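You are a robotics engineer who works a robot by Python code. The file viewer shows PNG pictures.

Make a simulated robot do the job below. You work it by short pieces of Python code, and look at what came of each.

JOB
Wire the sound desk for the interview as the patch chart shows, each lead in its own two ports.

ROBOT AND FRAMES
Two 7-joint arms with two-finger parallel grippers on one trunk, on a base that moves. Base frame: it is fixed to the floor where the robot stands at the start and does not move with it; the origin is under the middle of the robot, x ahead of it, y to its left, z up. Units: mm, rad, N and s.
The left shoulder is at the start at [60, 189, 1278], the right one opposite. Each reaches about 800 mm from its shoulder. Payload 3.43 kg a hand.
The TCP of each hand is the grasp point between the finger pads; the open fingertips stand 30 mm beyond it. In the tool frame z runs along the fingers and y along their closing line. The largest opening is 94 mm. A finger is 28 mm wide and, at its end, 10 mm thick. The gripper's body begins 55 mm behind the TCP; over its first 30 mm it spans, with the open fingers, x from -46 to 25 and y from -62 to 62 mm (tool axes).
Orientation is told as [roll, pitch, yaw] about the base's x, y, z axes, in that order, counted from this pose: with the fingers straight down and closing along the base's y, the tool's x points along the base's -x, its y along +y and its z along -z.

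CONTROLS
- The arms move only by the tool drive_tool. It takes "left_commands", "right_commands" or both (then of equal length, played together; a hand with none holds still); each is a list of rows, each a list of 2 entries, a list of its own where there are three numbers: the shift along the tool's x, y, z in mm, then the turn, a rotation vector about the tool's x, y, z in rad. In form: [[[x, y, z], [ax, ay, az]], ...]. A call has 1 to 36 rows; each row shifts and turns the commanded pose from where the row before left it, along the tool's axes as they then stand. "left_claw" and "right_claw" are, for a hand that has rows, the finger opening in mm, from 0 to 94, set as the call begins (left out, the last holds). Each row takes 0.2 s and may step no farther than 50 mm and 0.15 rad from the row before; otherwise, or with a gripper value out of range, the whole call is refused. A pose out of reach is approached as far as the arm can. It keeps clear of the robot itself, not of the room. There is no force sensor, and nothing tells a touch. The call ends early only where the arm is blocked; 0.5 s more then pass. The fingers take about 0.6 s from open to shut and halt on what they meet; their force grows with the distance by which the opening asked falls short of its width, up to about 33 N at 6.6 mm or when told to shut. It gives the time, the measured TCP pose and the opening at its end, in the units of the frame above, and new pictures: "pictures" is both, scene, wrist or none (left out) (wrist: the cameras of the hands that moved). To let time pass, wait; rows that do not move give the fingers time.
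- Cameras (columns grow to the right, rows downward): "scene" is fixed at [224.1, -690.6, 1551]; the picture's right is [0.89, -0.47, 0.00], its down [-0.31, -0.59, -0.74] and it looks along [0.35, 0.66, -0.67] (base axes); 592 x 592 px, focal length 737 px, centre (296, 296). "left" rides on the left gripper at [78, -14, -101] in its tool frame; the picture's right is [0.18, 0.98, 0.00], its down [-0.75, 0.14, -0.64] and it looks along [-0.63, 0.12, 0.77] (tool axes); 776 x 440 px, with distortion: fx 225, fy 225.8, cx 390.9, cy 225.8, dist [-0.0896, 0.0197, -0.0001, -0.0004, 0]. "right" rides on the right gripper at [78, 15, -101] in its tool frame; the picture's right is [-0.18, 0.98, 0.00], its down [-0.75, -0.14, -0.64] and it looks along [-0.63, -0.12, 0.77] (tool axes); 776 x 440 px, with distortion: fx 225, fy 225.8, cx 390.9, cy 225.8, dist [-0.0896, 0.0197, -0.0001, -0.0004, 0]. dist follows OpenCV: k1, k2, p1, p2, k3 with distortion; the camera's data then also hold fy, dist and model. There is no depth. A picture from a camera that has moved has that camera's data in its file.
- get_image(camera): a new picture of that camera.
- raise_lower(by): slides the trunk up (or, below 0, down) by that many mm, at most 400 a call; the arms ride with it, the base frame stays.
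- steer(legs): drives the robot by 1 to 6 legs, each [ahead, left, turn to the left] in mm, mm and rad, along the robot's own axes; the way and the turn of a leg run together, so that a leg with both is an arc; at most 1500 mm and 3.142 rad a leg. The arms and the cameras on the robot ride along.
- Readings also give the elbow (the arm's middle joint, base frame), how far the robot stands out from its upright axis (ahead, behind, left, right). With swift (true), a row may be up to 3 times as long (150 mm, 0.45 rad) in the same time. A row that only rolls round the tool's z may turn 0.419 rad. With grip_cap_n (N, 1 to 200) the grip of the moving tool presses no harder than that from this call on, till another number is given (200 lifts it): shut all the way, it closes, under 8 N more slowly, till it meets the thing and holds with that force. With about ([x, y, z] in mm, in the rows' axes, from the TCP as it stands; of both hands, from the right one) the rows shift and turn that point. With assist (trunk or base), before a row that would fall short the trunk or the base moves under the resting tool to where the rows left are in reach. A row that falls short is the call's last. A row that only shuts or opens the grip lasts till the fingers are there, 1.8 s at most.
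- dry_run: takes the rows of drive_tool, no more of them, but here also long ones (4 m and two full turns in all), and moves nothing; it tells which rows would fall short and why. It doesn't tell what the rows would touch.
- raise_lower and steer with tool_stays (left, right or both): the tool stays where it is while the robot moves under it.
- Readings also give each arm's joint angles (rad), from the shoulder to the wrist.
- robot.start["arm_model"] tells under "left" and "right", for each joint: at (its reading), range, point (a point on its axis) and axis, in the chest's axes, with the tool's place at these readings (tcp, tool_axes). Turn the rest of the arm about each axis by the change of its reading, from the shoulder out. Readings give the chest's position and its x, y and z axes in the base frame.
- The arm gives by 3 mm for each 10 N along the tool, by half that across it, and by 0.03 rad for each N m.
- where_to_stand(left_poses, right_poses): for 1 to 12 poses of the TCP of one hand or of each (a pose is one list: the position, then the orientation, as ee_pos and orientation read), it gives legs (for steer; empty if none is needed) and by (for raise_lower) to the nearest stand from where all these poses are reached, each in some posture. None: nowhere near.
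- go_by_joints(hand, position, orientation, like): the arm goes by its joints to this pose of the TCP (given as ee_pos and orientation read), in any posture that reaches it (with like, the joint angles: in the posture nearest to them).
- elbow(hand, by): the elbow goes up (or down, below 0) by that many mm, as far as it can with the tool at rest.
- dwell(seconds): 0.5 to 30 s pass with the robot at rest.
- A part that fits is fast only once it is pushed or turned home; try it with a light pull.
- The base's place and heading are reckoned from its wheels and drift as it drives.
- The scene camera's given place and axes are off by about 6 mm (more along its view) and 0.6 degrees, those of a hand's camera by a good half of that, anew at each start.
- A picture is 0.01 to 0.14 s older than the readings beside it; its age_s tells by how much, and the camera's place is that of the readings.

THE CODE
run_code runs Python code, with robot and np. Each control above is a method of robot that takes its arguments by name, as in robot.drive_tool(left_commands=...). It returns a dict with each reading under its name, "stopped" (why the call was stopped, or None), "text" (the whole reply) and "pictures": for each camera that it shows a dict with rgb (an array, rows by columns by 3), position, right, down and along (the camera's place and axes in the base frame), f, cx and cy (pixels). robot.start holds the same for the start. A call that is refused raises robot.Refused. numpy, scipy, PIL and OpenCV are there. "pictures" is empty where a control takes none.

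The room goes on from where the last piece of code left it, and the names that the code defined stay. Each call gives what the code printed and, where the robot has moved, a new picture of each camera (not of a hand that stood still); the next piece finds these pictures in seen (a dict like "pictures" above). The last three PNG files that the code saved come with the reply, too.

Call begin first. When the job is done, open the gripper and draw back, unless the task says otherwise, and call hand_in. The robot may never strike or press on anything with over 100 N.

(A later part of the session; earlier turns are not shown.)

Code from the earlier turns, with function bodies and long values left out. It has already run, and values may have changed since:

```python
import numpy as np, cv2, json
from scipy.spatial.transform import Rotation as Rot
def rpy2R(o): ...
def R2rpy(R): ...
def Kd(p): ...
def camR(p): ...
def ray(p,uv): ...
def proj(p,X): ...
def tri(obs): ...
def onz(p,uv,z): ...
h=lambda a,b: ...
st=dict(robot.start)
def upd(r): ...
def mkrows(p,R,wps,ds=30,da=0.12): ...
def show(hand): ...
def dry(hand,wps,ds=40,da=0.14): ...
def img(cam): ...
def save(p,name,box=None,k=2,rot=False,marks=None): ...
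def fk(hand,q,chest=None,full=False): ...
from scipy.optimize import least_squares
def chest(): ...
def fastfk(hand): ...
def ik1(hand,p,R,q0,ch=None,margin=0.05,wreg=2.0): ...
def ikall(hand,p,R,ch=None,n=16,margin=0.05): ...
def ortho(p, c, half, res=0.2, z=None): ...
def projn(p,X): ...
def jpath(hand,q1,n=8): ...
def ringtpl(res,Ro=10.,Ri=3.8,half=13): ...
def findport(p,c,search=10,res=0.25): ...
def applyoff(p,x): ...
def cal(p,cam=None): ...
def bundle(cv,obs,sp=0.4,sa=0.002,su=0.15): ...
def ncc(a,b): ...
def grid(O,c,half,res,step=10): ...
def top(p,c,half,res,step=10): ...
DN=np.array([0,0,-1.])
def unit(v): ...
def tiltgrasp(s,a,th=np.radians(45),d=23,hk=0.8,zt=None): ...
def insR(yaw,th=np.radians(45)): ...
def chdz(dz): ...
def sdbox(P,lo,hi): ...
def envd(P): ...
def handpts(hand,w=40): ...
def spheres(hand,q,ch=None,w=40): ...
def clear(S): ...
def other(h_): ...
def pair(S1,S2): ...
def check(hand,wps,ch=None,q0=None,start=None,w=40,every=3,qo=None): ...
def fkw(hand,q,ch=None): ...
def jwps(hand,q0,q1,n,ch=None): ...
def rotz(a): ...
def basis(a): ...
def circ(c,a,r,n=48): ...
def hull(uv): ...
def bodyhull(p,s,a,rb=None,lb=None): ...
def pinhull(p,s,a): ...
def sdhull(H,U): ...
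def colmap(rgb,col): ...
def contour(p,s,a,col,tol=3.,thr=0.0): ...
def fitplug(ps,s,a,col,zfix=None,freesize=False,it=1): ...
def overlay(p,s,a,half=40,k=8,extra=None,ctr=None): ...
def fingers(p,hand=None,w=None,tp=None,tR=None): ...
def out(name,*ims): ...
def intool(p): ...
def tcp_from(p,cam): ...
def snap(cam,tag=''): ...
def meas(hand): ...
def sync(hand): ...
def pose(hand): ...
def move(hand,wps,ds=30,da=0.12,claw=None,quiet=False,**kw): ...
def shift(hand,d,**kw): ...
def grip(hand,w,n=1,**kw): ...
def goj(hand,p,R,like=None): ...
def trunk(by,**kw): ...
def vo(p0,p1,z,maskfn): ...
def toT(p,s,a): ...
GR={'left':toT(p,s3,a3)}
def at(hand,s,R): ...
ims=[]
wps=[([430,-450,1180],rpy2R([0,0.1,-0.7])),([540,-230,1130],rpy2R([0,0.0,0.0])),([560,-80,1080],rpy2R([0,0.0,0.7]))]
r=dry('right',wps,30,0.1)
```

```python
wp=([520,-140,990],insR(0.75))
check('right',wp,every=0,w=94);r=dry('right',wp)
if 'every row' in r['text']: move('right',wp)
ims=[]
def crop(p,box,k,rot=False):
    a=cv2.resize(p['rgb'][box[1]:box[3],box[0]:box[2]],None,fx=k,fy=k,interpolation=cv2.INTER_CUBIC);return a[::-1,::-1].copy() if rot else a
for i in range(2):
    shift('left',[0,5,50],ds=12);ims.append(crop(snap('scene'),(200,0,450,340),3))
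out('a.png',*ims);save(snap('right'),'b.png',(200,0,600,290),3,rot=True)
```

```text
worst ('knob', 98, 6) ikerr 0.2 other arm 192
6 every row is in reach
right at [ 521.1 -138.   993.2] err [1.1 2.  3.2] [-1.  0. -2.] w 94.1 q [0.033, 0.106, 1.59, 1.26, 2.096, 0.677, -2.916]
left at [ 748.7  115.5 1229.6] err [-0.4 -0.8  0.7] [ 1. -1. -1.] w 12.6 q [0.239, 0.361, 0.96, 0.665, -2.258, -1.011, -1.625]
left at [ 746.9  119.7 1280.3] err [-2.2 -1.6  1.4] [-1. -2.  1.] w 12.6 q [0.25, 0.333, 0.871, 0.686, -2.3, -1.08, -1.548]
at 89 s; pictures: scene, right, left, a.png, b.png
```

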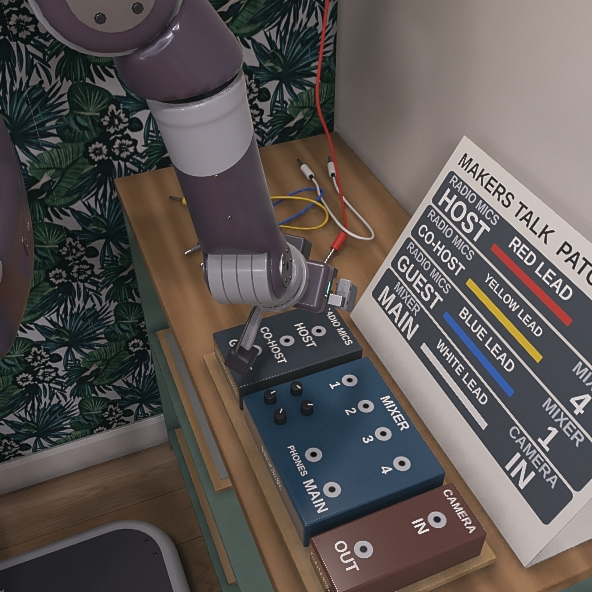

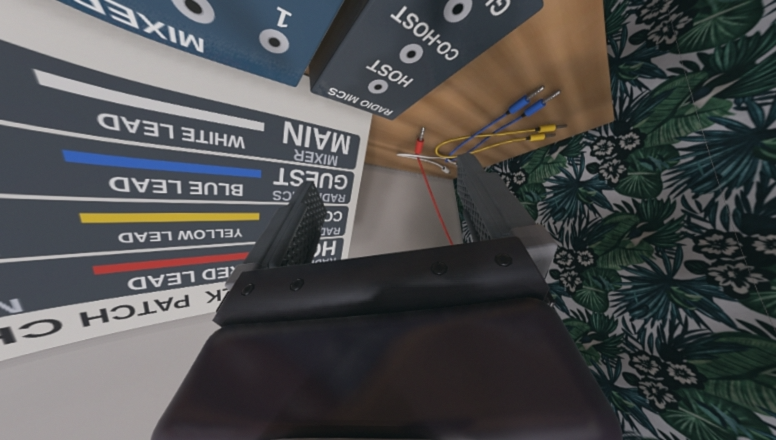

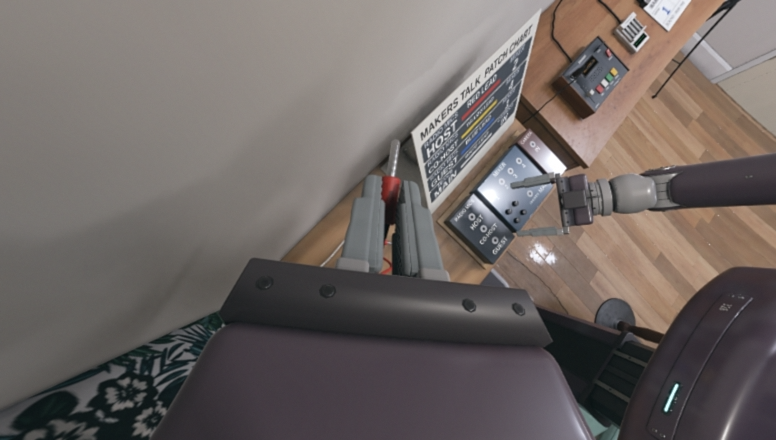

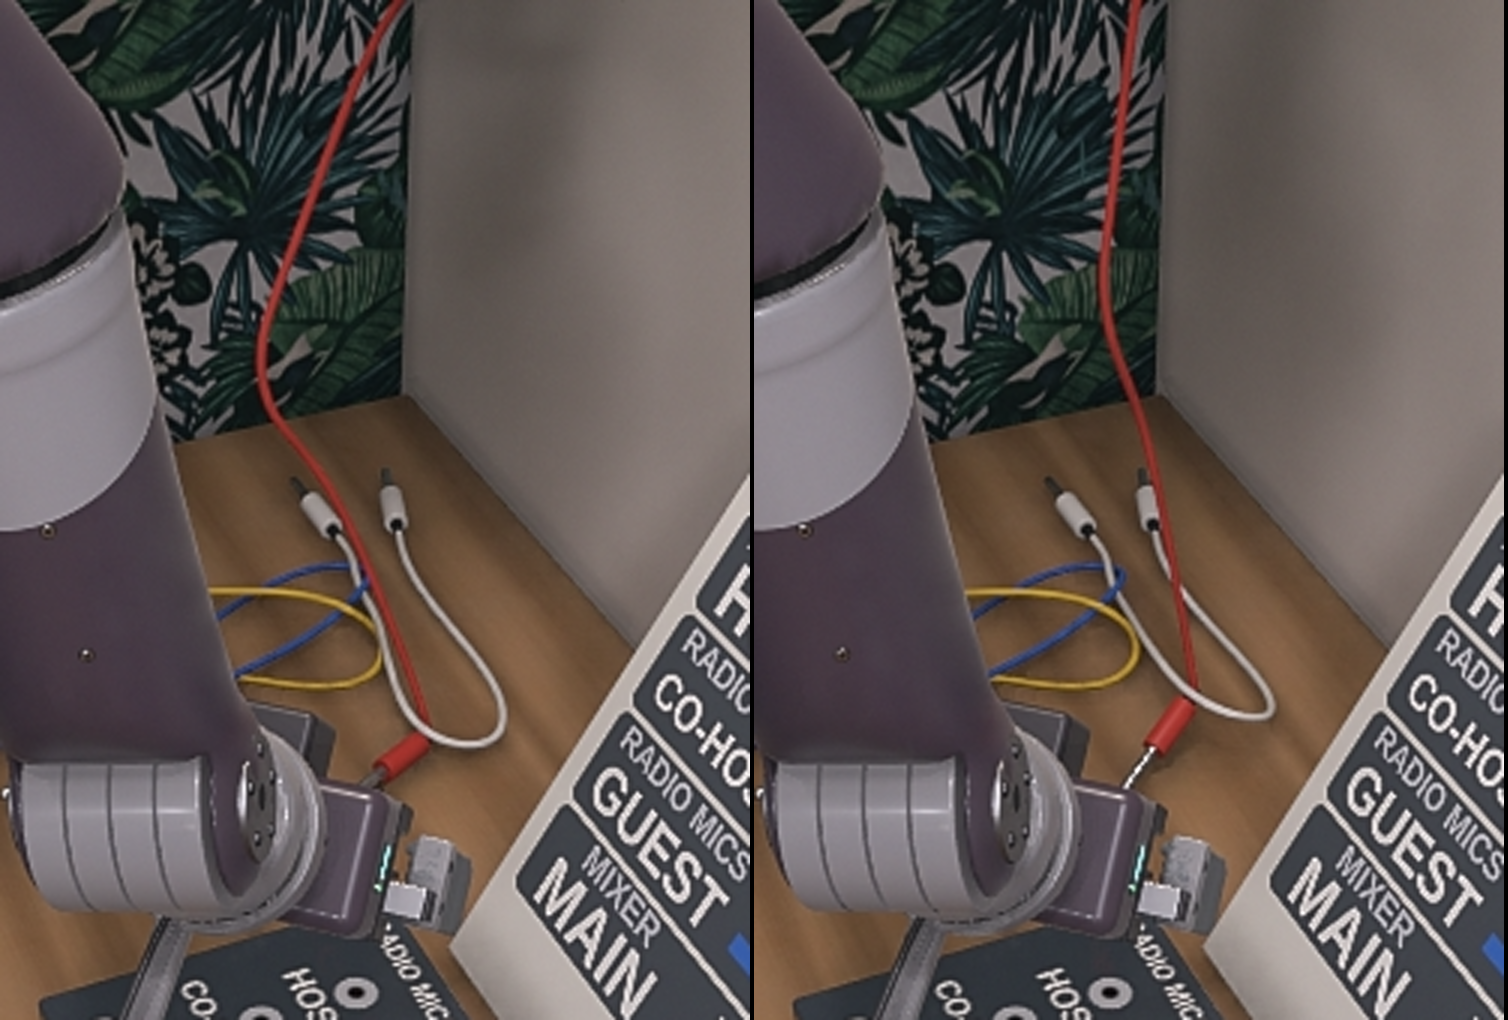

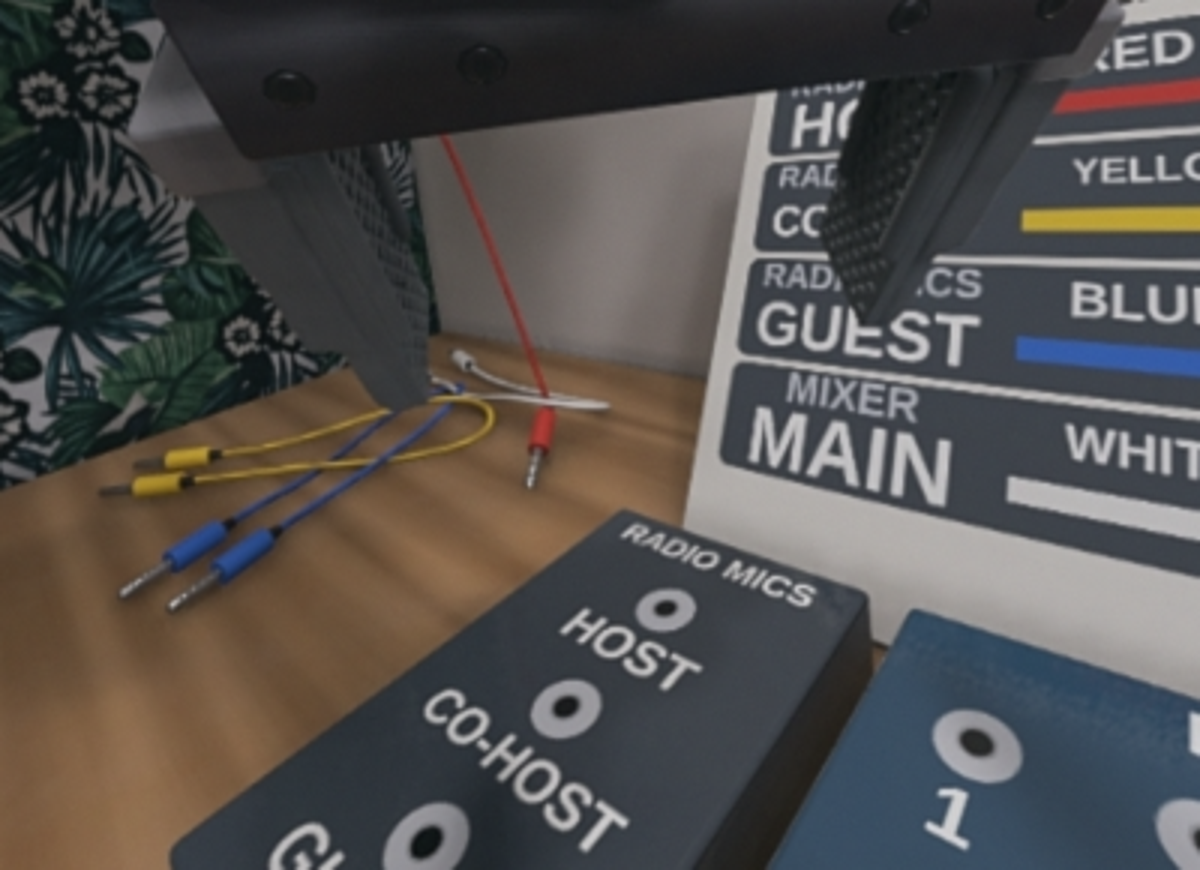

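```python
ims=[];ims2=[]
for i in range(2):
    shift('left',[0,5,30],ds=10);ims.append(crop(snap('scene'),(240,60,420,300),4));ims2.append(crop(snap('right'),(370,100,490,230),6,True))
out('a.png',*ims);out('b.png',*ims2)
```

```text
left at [ 747.1  125.9 1310.3] err [-2.  -0.4  1.4] [ 0. -2.  1.] w 12.6 q [0.262, 0.335, 0.803, 0.693, -2.321, -1.127, -1.51]
left at [ 747.4  130.2 1341. ] err [-1.7 -1.1  2.1] [ 1. -2.  0.] w 12.6 q [0.272, 0.344, 0.738, 0.672, -2.344, -1.189, -1.457]
at 91 s; pictures: scene, left, a.png, b.png
```

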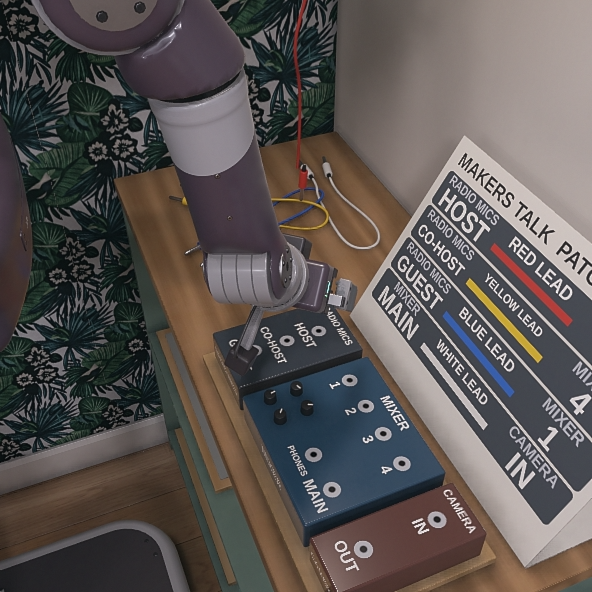

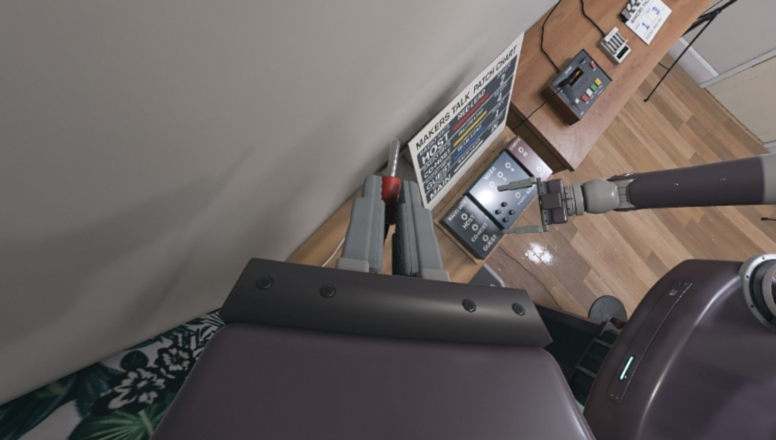

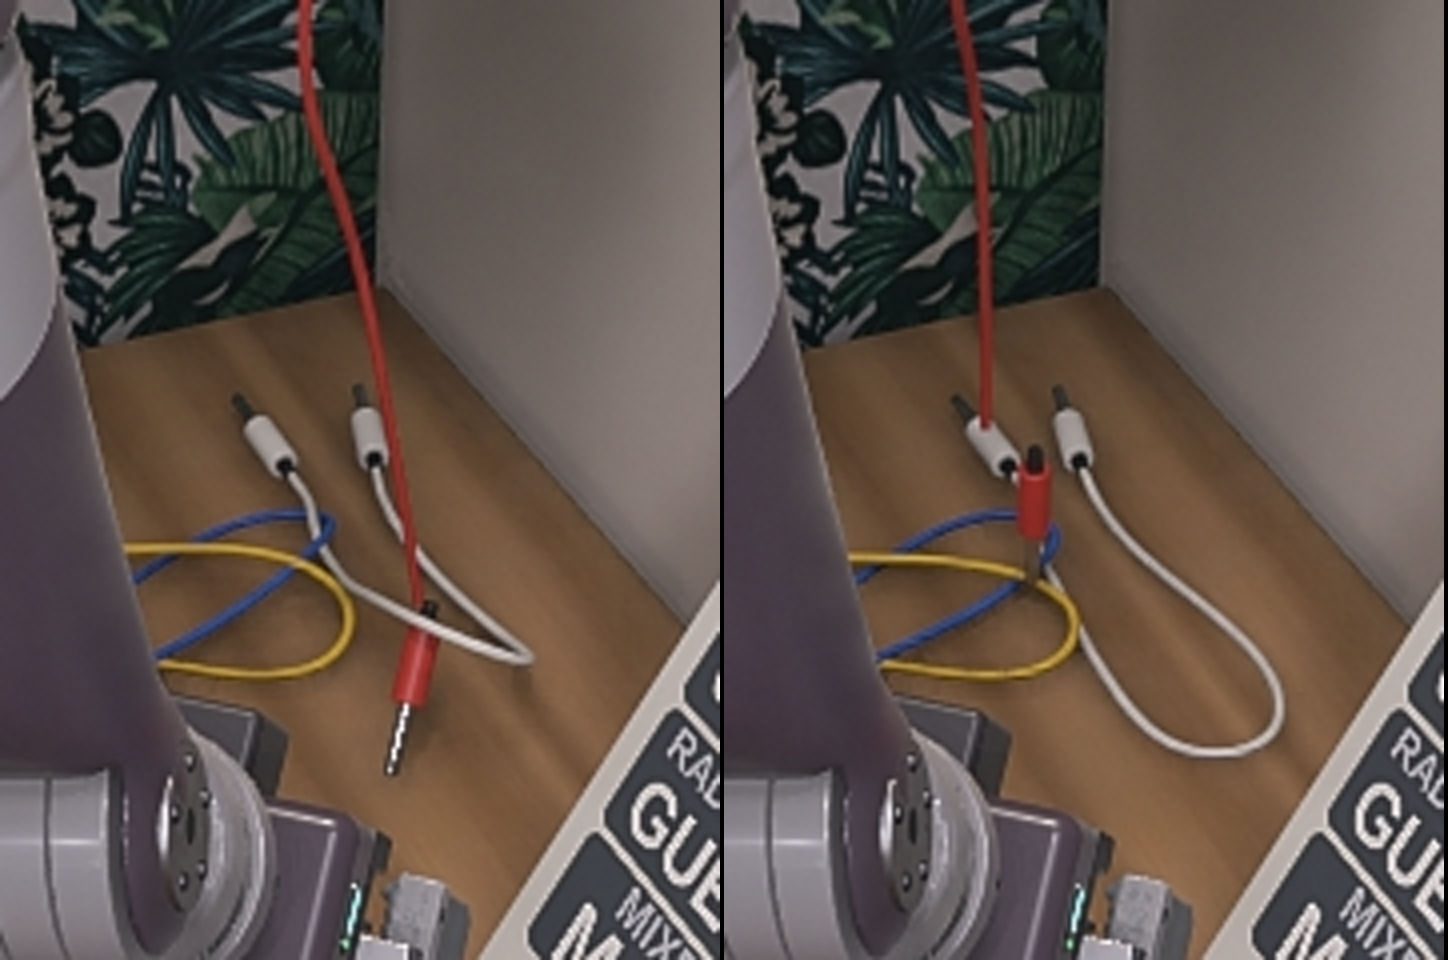

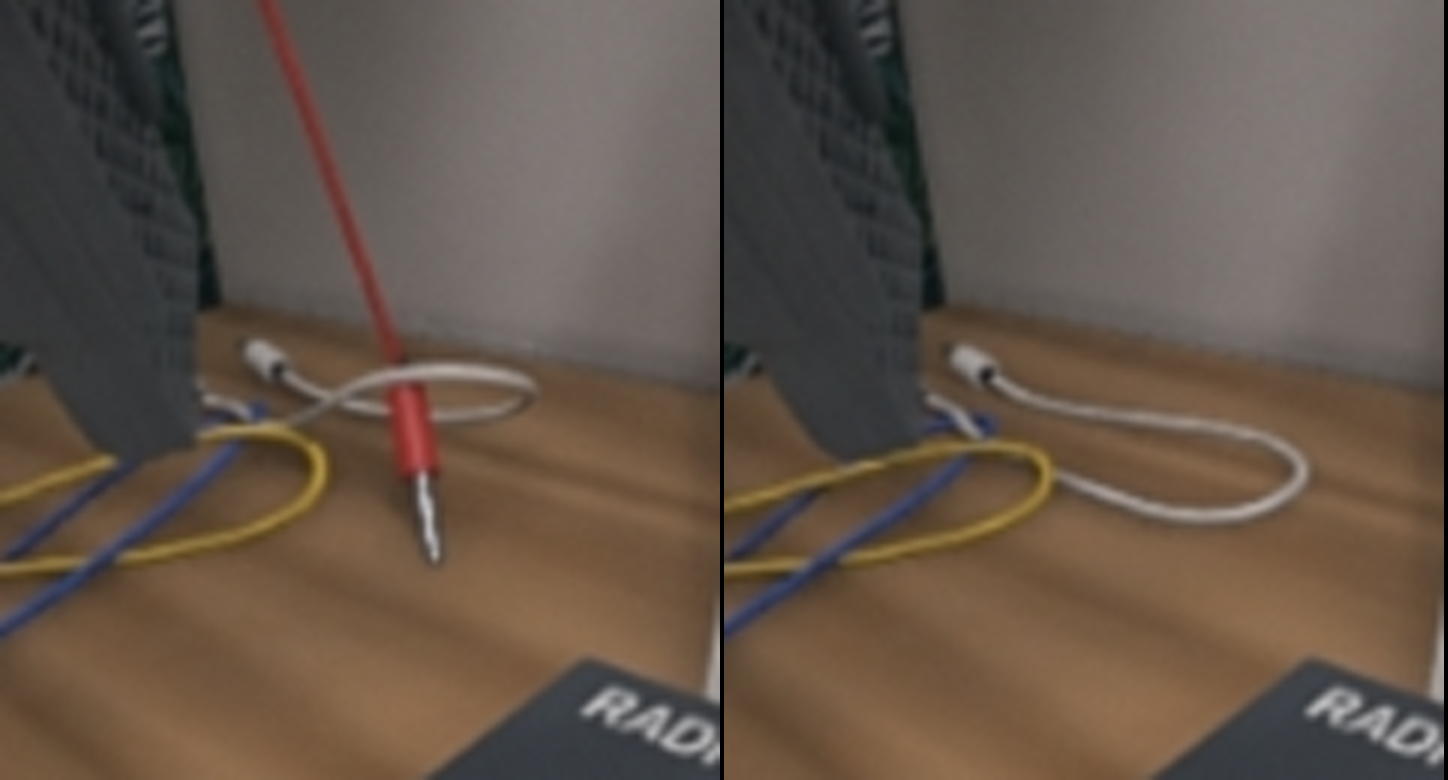

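```python
shift('left',[-20,-10,30],ds=10)
ims=[]
for i in range(4):
    upd(robot.dwell(seconds=1.1));ims.append(crop(snap('scene'),(240,60,340,260),3))
out('a.png',*ims)
```

```text
left at [ 727.9  121.2 1370. ] err [-1.2 -0.1  1.1] [ 1. -1. -1.] w 12.6 q [0.258, 0.232, 0.752, 0.735, -2.356, -1.204, -1.419]
at 102 s; pictures: scene, left, a.png
```

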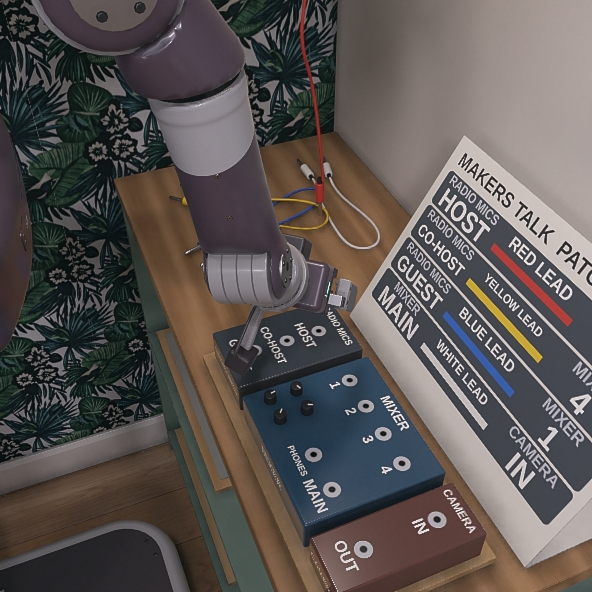

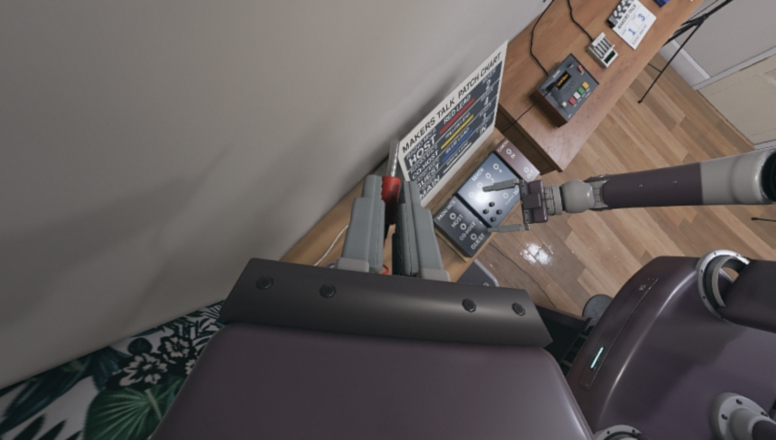

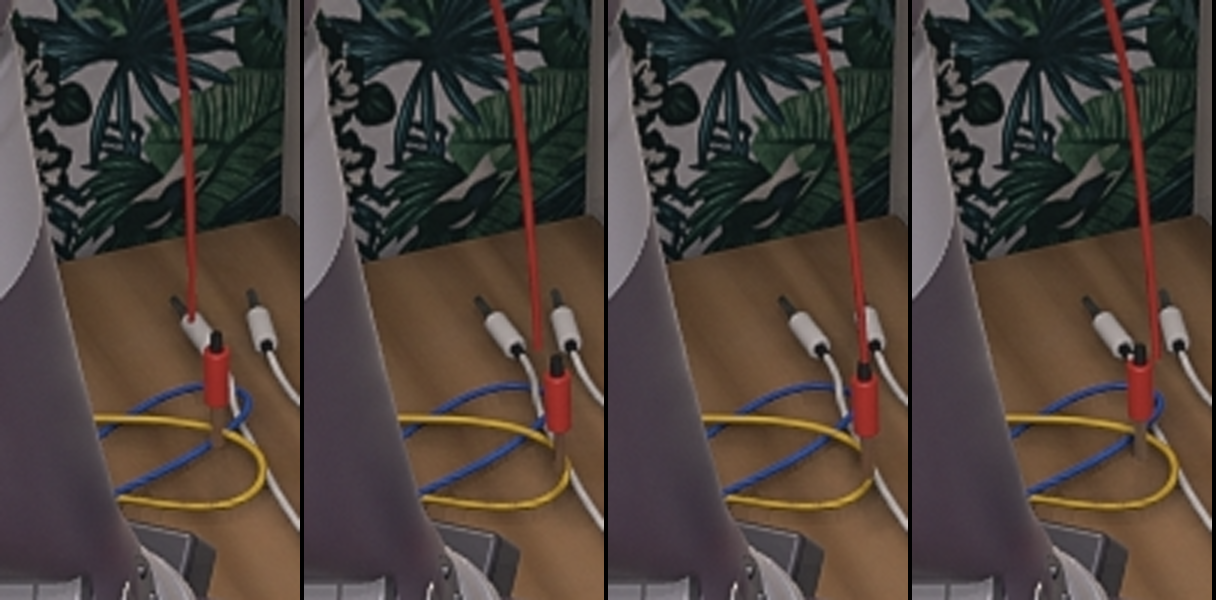

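```python
def jcheck(hand,q1,n=10,w=94):
    q0=np.array(st[hand+'_joint angles']);So=spheres(other(hand),np.array(st[other(hand)+'_joint angles']))[0];o=[]
    for s in np.linspace(0,1,n+1):
        S_,a,B=spheres(hand,q0+s*(np.array(q1)-q0),w=w);o.append((a.round(0).tolist(),clear(S_)[:2],pair(S_,So)))
    print(*o,sep='\n')
shift('right',[-10,-20,60])
P,R=pose('right');qs=ikall('right',P,R);print(qs)
q=ik1('right',P,R,np.array([0,0.9,0.5,1.8,-0.8,-0.9,0]))[0];print(q);jcheck('right',q,8)
```

```text
right at [ 509.8 -157.6 1052.6] err [-0.2  2.4  2.6] [-4.  2. -2.] w 94.1 q [0.115, -0.021, 1.504, 1.452, 1.983, 0.681, -2.875]
[array([ 0.12,  0.77,  0.36,  2.21, -0.83, -0.91, -0.21]), array([ 0.12,  0.09,  1.39,  1.52,  2.03,  0.71, -2.95]), array([0.12, 0.71, 0.46, 2.15, 2.3 , 0.9 , 2.95])]
[ 0.12  0.65  0.56  2.09 -0.86 -0.88 -0.17]
([508.0, -158.0, 1053.0], ('knob', 153), 247)
([458.0, -171.0, 1022.0], ('knob', 108), 248)
([423.0, -204.0, 1004.0], ('knob', 92), 249)
([413.0, -244.0, 997.0], ('knob', 104), 250)
([427.0, -274.0, 997.0], ('knob', 93), 252)
([458.0, -283.0, 1003.0], ('knob', 88), 255)
([492.0, -263.0, 1012.0], ('knob', 91), 257)
([513.0, -219.0, 1027.0], ('knob', 109), 261)
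([510.0, -160.0, 1050.0], ('knob', 150), 264)
at 107 s; pictures: scene, right
```

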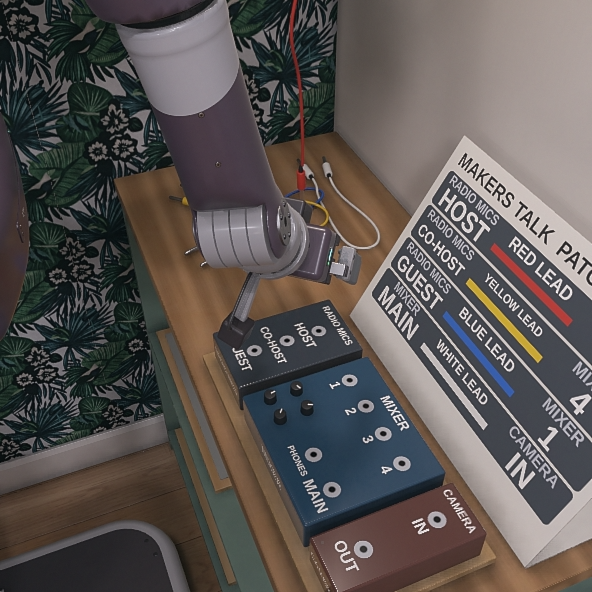

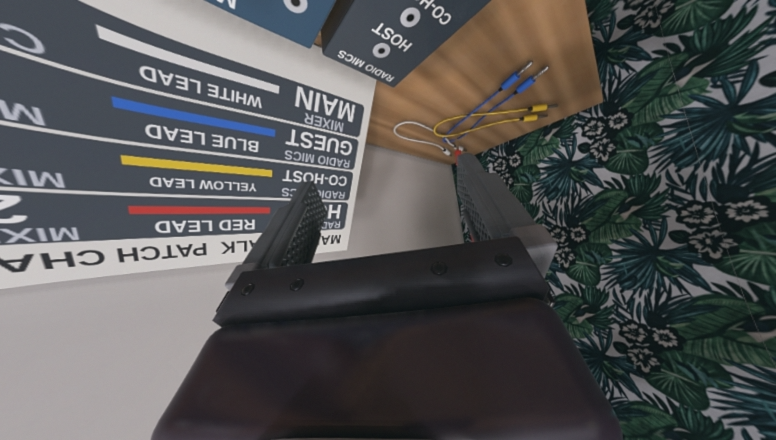

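```python
from scipy.spatial.transform import Slerp
def smooth(hand,p1,R1=None,n=28,**kw):
    p0,R0_=pose(hand);R1=R0_ if R1 is None else R1;sl=Slerp([0,1],Rot.from_matrix([R0_,R1]))
    t=np.linspace(0,1,n+1)[1:];s=np.clip(0.5-0.5*np.cos(np.pi*t),0,1)
    return move(hand,[(p0+(np.array(p1)-p0)*x,sl(x).as_matrix()) for x in s],ds=49,da=0.149,**kw)
try: goj('right',P,R,q)
except robot.Refused as e: print('refused',e)
check('left',([630,40,1410],pose('left')[1]),every=0,w=14)
r=dry('left',([630,40,1410],pose('left')[1]))
if 'every row' in r['text']: smooth('left',[630,40,1410])
```

```text
right pos [509.5, -159.6, 1049.1] ori [0.001, -0.786, 0.744] w 94.1 q [0.124, 0.407, 1.03, 1.752, -0.927, -0.815, -0.054] stopped None
worst ('back', 118, 6) ikerr 0.0 other arm 251
4 every row is in reach
left at [ 629.   38. 1411.] err [-1. -2.  1.] [ 0. -1. -1.] w 12.6 q [0.073, -0.332, 1.105, 0.99, -2.372, -1.045, -1.309]
at 119 s; pictures: scene, left
```

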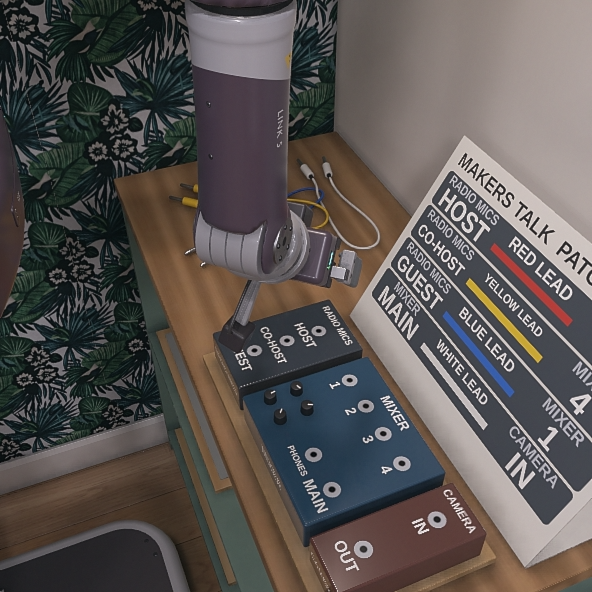

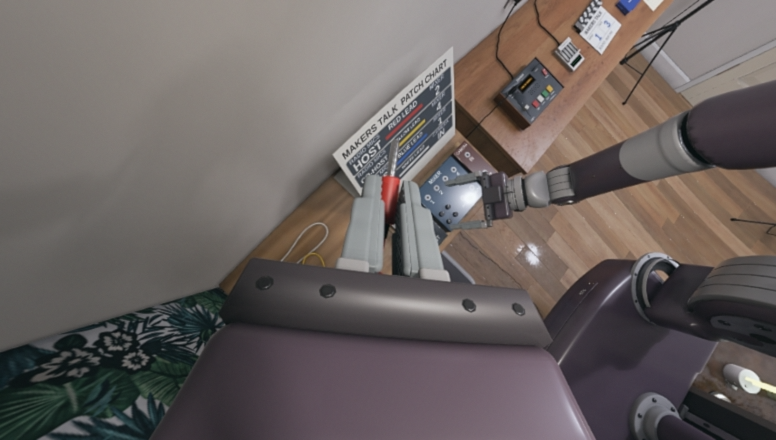

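```python
wp=([545,-20,935],insR(0.85))
check('right',wp,every=2,w=94);r=dry('right',wp)
if 'every row' in r['text']: move('right',wp,ds=20)
ims=[]
for i in range(4):
    upd(robot.dwell(seconds=0.5));ims.append(crop(snap('right'),(330,120,450,270),3,True))
out('a.png',*ims)
```

```text
1 [ 518. -124. 1021.] [-0.02  0.51  1.05  1.64 -0.81 -0.83 -0.06] 0.0 ('knob', 125, 6) 238
3 [527. -90. 992.] [-0.14  0.63  1.05  1.52 -0.71 -0.83 -0.06] 0.0 ('box', 104, 6) 208
5 [536. -55. 964.] [-0.25  0.76  1.03  1.39 -0.64 -0.82 -0.03] 0.0 ('box', 75, 6) 184
7 [545. -20. 935.] [-0.35  0.9   0.98  1.26 -0.59 -0.79 -0.  ] 0.0 ('box', 46, 6) 169
worst ('box', 46, 6) ikerr 0.0 other arm 169
5 every row is in reach
right at [544.7 -19.1 935.4] err [-0.3  0.9  0.4] [-1.  2.  9.] w 94.1 q [-0.351, 0.897, 0.988, 1.26, -0.6, -0.787, -0.003]
at 125 s; pictures: scene, right, a.png
```

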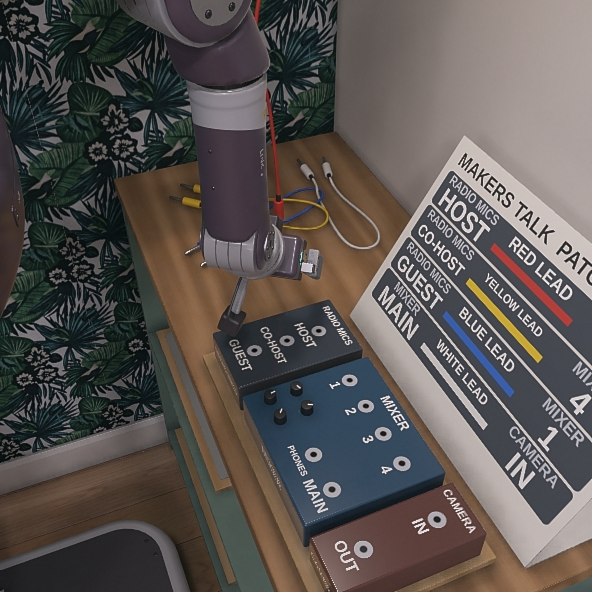

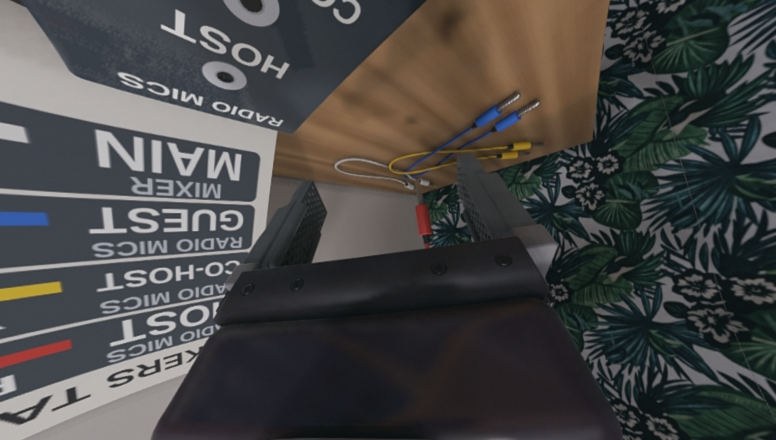

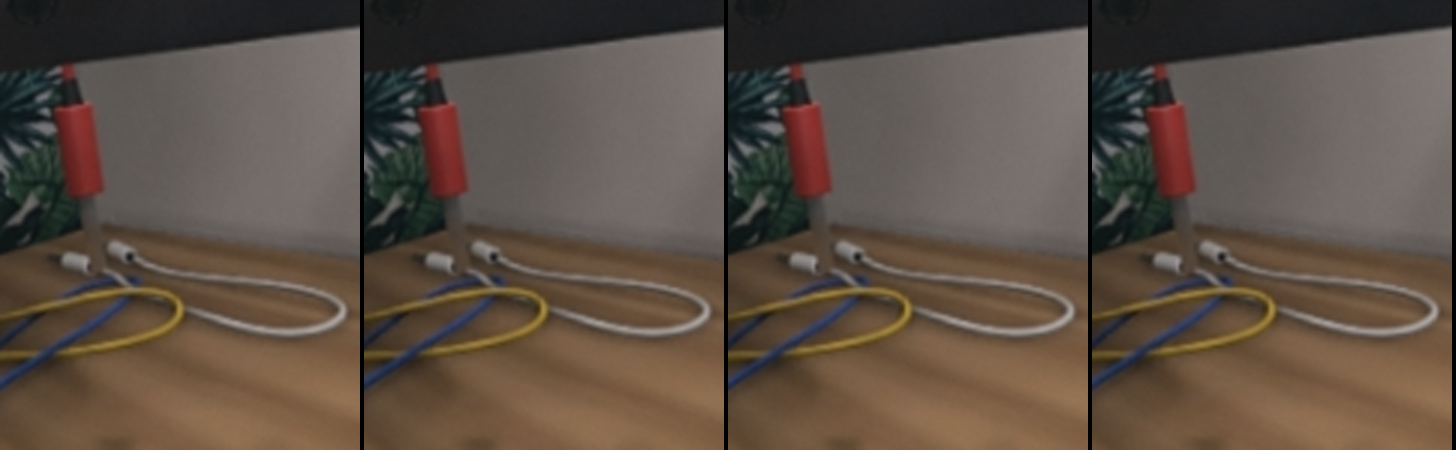

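```python
pr,sc=snap('right'),snap('scene')
c,e=tri([(cal(pr),(423.5,220)),(cal(sc),(279.5,211))]);print(c,e)
s,a=fitplug([cal(pr),cal(sc)],c+[0,0,-16],DN,'red')
out('a.png',overlay(cal(pr),s,a,40,8),overlay(cal(sc),s,a,40,8))
AT=unit([1,0,1]);MT=unit([-1,0,1]);ST=34.5*AT+19*MT+[0,0.5,0]
R=insR(0.85);Pg=s-R@ST;print(Pg)
check('right',(Pg,R),every=2,w=60);dry('right',(Pg,R))
```

```text
[601.38  79.92 930.87] [1.7, 1.7]
fit [606.65  88.03 914.94] [ 0.17  0.21 -0.96] size [-0. -0.] bias [-0.89 -0.4 ] med 0.17
[594.49  73.43 949.44]
1 [565.  17. 941.] [-0.45  0.93  0.92  1.2  -0.54 -0.71  0.06] 0.0 ('box', 73, 6) 156
3 [585.  55. 947.] [-0.53  0.98  0.85  1.13 -0.52 -0.62  0.13] 0.0 ('box', 79, 33) 147
4 [594.  73. 949.] [-0.56  1.    0.81  1.09 -0.51 -0.57  0.16] 0.0 ('box', 84, 33) 144
worst ('box', 58, 6) ikerr 0.0 other arm 144
3 every row is in reach
at 125 s; pictures: scene, a.png
```

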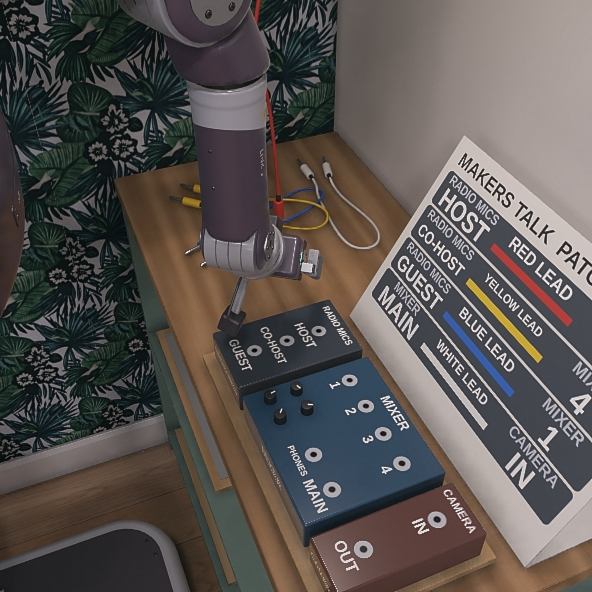

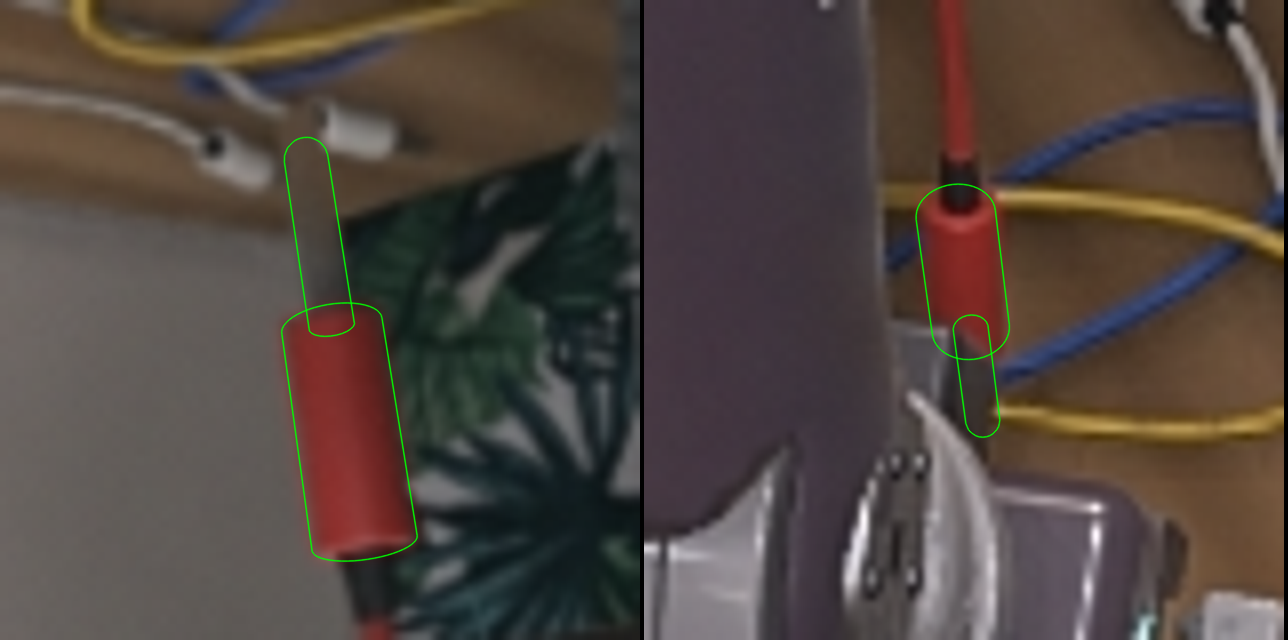

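```python
def fitplug(ps,s,a,col,zfix=None,aw=0,verbose=True):
    s=np.array(s,float);a=unit(a);Us=[contour(p,s,a,col) for p in ps];a0,e1,e2=basis(a)
    def mk(x): return s+x[:3],unit(a0+e1*x[3]+e2*x[4])
    def res(x):
        s1,a1=mk(x);r=[sdhull(bodyhull(p,s1,a1),U)-x[5+i] for i,(p,U) in enumerate(zip(ps,Us))]
        r.append((x[5:]+0.7)*2)
        r+= [x[3:5]*aw]*20
        if zfix is not None: r+=[[(s1[2]-zfix),a1[2]*20]]*50
        return np.concatenate(r)
    xs=[1,1,1,.05,.05]+[.3]*len(ps)
    o=least_squares(res,np.r_[np.zeros(5),np.full(len(ps),-.7)],loss='soft_l1',f_scale=1,x_scale=xs)
    o=least_squares(res,o.x,loss='cauchy',f_scale=.4,x_scale=xs)
    s1,a1=mk(o.x)
    if verbose: print('fit',s1,a1.round(3),'bias',o.x[5:],'med',np.median(np.abs(o.fun)).round(2))
    return s1,a1
R=insR(0.85);Y=R[:,1];N=unit([np.cos(.85),np.sin(.85),0]);s0=c+[0,0,-16];Pg=s0-R@ST
prs=[pr]
for yw,off in((1.15,-55),(0.55,-50)):
    Rv_=insR(yw);move('right',(s0-Rv_@ST+off*unit([np.cos(yw),np.sin(yw),0]),Rv_),ds=15);prs.append(snap('right'))
s,a=fitplug([cal(p) for p in prs],s0,DN,'red')
out('a.png',*[overlay(cal(p),s,a,40,6) for p in prs])
```

```text
right at [571.2  12.  948.6] err [-0.4 -0.1 -0.8] [-2.  2.  4.] w 94.1 q [-0.33, 0.993, 0.778, 1.206, -1.07, -0.695, 0.202]
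right at [542.1  42.9 949.4] err [-0.7 -0.5  0. ] [-3.  5.  7.] w 94.1 q [-0.681, 0.836, 1.014, 1.244, 0.03, -0.735, -0.002]
fit [603.5   84.03 914.12] [ 0.02  0.   -1.  ] bias [-0.89 -1.11 -1.1 ] med 0.11
at 128 s; pictures: scene, right, a.png
```

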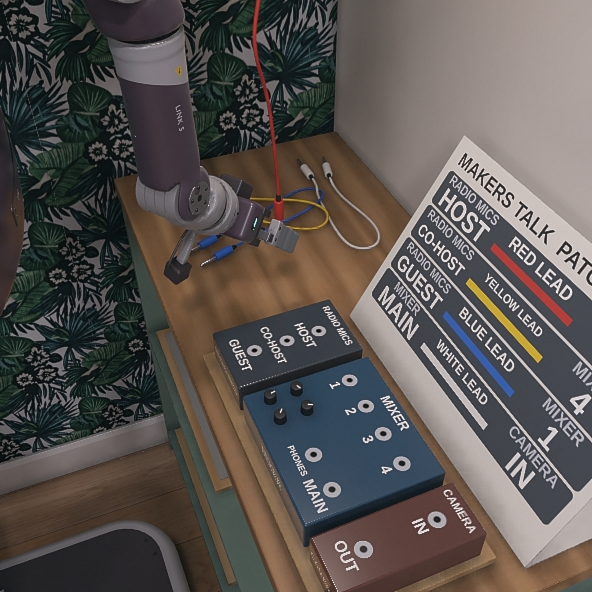

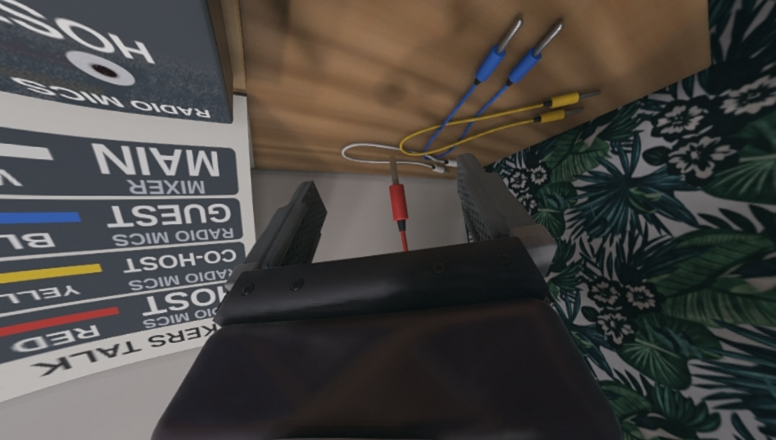

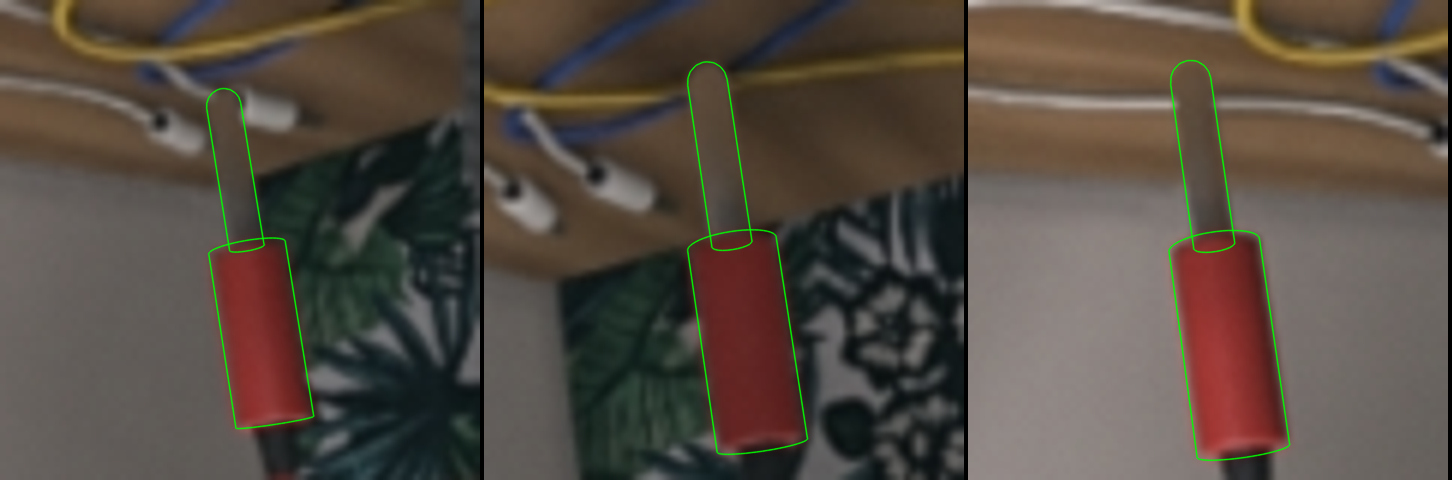

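```python
R=insR(0.55);Pg=s-R@ST
move('right',(Pg-25*unit([np.cos(.55),np.sin(.55),0]),R),ds=15,claw=44)
move('right',(Pg,R),ds=10)
p=snap('right');s2,a2=fitplug([cal(p)],s,DN,'red',aw=5);print(toT(p,s2,a2),ST,toT(p,s,a))
grip('right',24);grip('right',17);grip('right',0)
p2=snap('right');sc=snap('scene')
out('a.png',overlay(cal(p),s,a,50,5,fingers(p,w=44)),overlay(cal(p2),s,a,50,5,fingers(p2)),overlay(cal(sc),s,a,40,6,fingers(p2)))
```

```text
right at [564.6  60.5 948.5] err [-1.6 -0.1 -0.1] [-4. -1.  5.] w 44.0 q [-0.688, 0.895, 0.949, 1.168, 0.047, -0.656, -0.014]
right at [587.1  73.8 949.7] err [-0.5  0.1  1. ] [-5. -1.  4.] w 44.0 q [-0.688, 0.946, 0.888, 1.103, 0.051, -0.581, -0.019]
fit [603.68  84.25 913.8 ] [ 0.02  0.   -1.  ] bias [-1.43] med 0.09
(array([11.36, -0.2 , 39.42]), array([ 0.69, -0.  ,  0.72])) [10.96  0.5  37.83] (array([11.32, -0.28, 39.  ]), array([ 0.69, -0.  ,  0.72]))
right width 23.5 None
right width 16.7 None
right width 12.3 None
at 132 s; pictures: scene, right, a.png
```

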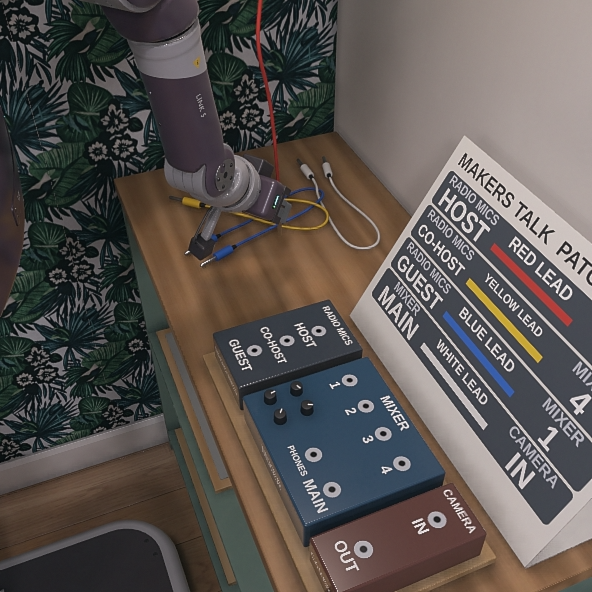

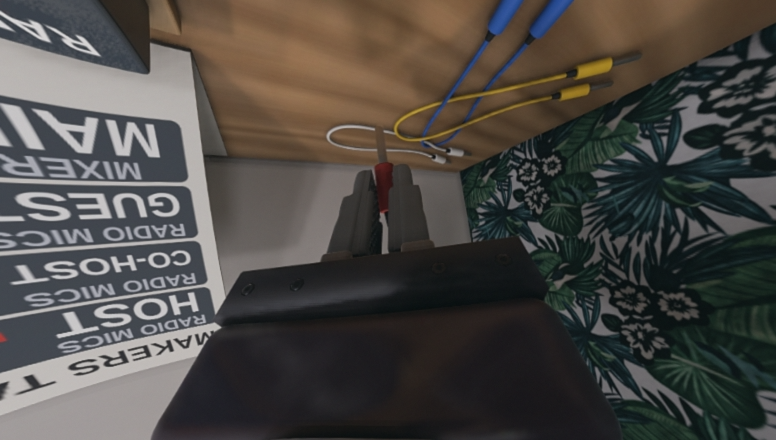

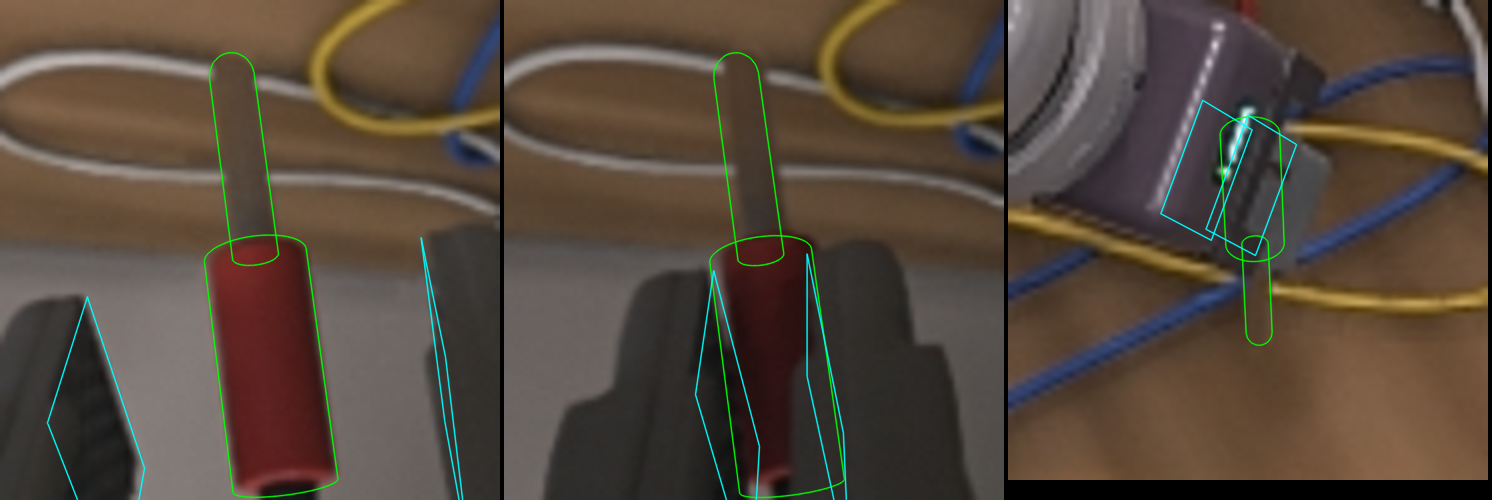

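```python
GR['right']=(np.array([11.3,0.7,39.2]),unit([0.70,0,0.715]))
P,R=pose('left')
def rollz(R,a): return R@Rot.from_rotvec([0,0,a]).as_matrix()
wps=[([640,90,1320],R),([640,110,1290],rollz(R,-1.0)),([640,120,1260],rollz(R,-2.1)),([630,120,1230],rollz(R,-np.pi))]
print(wps[-1][1],insR(2.1-np.pi))
check('left',wps,every=4,w=14);r=dry('left',wps,40,0.12)
```

```text
[[-0.35  0.86  0.36]
 [ 0.61  0.5  -0.61]
 [-0.71  0.   -0.71]] [[-0.36  0.86  0.36]
 [ 0.61  0.5  -0.61]
 [-0.71  0.   -0.71]]
3 [ 638.   80. 1338.] [ 0.19 -0.26  1.18  1.06 -2.26 -0.98 -1.58] 0.0 ('back', 190, 6) 162
7 [ 640.   96. 1311.] [ 0.23 -0.21  1.18  1.09 -2.22 -0.96 -1.38] 0.0 ('left', 175, 36) 164
11 [ 640.  104. 1299.] [ 0.25 -0.17  1.13  1.15 -2.19 -0.94 -1.05] 0.0 ('back', 163, 33) 163
15 [ 640.  111. 1288.] [ 0.27 -0.12  1.09  1.2  -2.17 -0.93 -0.72] 0.0 ('left', 161, 36) 165
19 [ 640.  114. 1278.] [ 0.28 -0.08  1.05  1.25 -2.14 -0.91 -0.41] 0.0 ('left', 157, 36) 170
23 [ 640.  118. 1268.] [ 0.29 -0.04  1.    1.29 -2.11 -0.89 -0.1 ] 0.0 ('left', 154, 36) 169
27 [ 639.  120. 1257.] [ 0.29  0.    0.96  1.34 -2.08 -0.87  0.22] 0.0 ('left', 152, 36) 163
31 [ 635.  120. 1246.] [ 0.3   0.04  0.92  1.4  -2.04 -0.85  0.53] 0.0 ('left', 152, 36) 160
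35 [ 632.  120. 1235.] [ 0.3   0.07  0.87  1.46 -2.   -0.82  0.85] 0.0 ('left', 152, 36) 157
37 [ 630.  120. 1230.] [ 0.3   0.09  0.85  1.49 -1.97 -0.81  1.  ] 0.0 ('left', 152, 36) 157
worst ('left', 151, 36) ikerr 0.0 other arm 148
31 every row is in reach
at 132 s; pictures: scene
```

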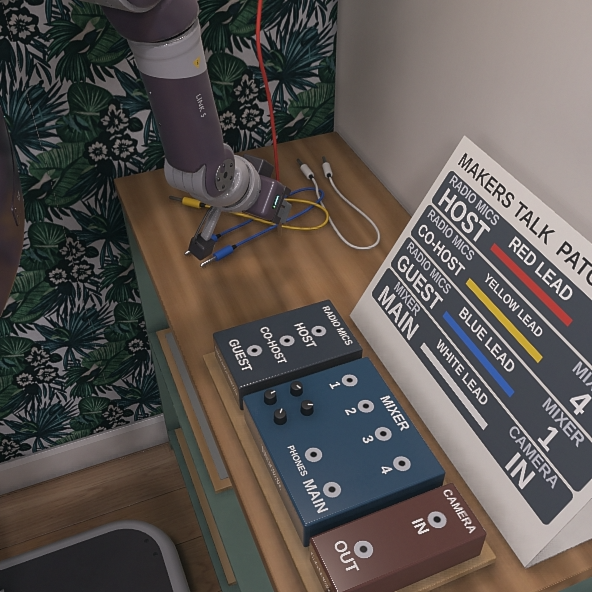

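```python
move('left',wps[0],ds=20)
move('right',([560,-40,975],insR(0.4)),ds=20)
move('left',wps[1:],ds=20,da=0.12)
save(snap('left'),'a.png',(280,90,500,290),4,rot=True)
```

```text
left at [ 639.3   88.5 1321.1] err [-0.7 -1.5  1.1] [-1. -2. -0.] w 12.6 q [0.209, -0.278, 1.257, 1.019, -2.251, -0.983, -1.616]
right at [559.7 -40.  976. ] err [-0.3  0.   1. ] [2. 1. 6.] w 12.3 q [-0.48, 0.677, 1.073, 1.391, -0.023, -0.785, 0.002]
left at [ 628.8  118.5 1232.2] err [-1.2 -1.5  2.2] [ 1. -4.  6.] w 12.6 q [0.293, 0.084, 0.85, 1.51, -1.957, -0.801, 0.988]
at 142 s; pictures: scene, right, left, a.png
```

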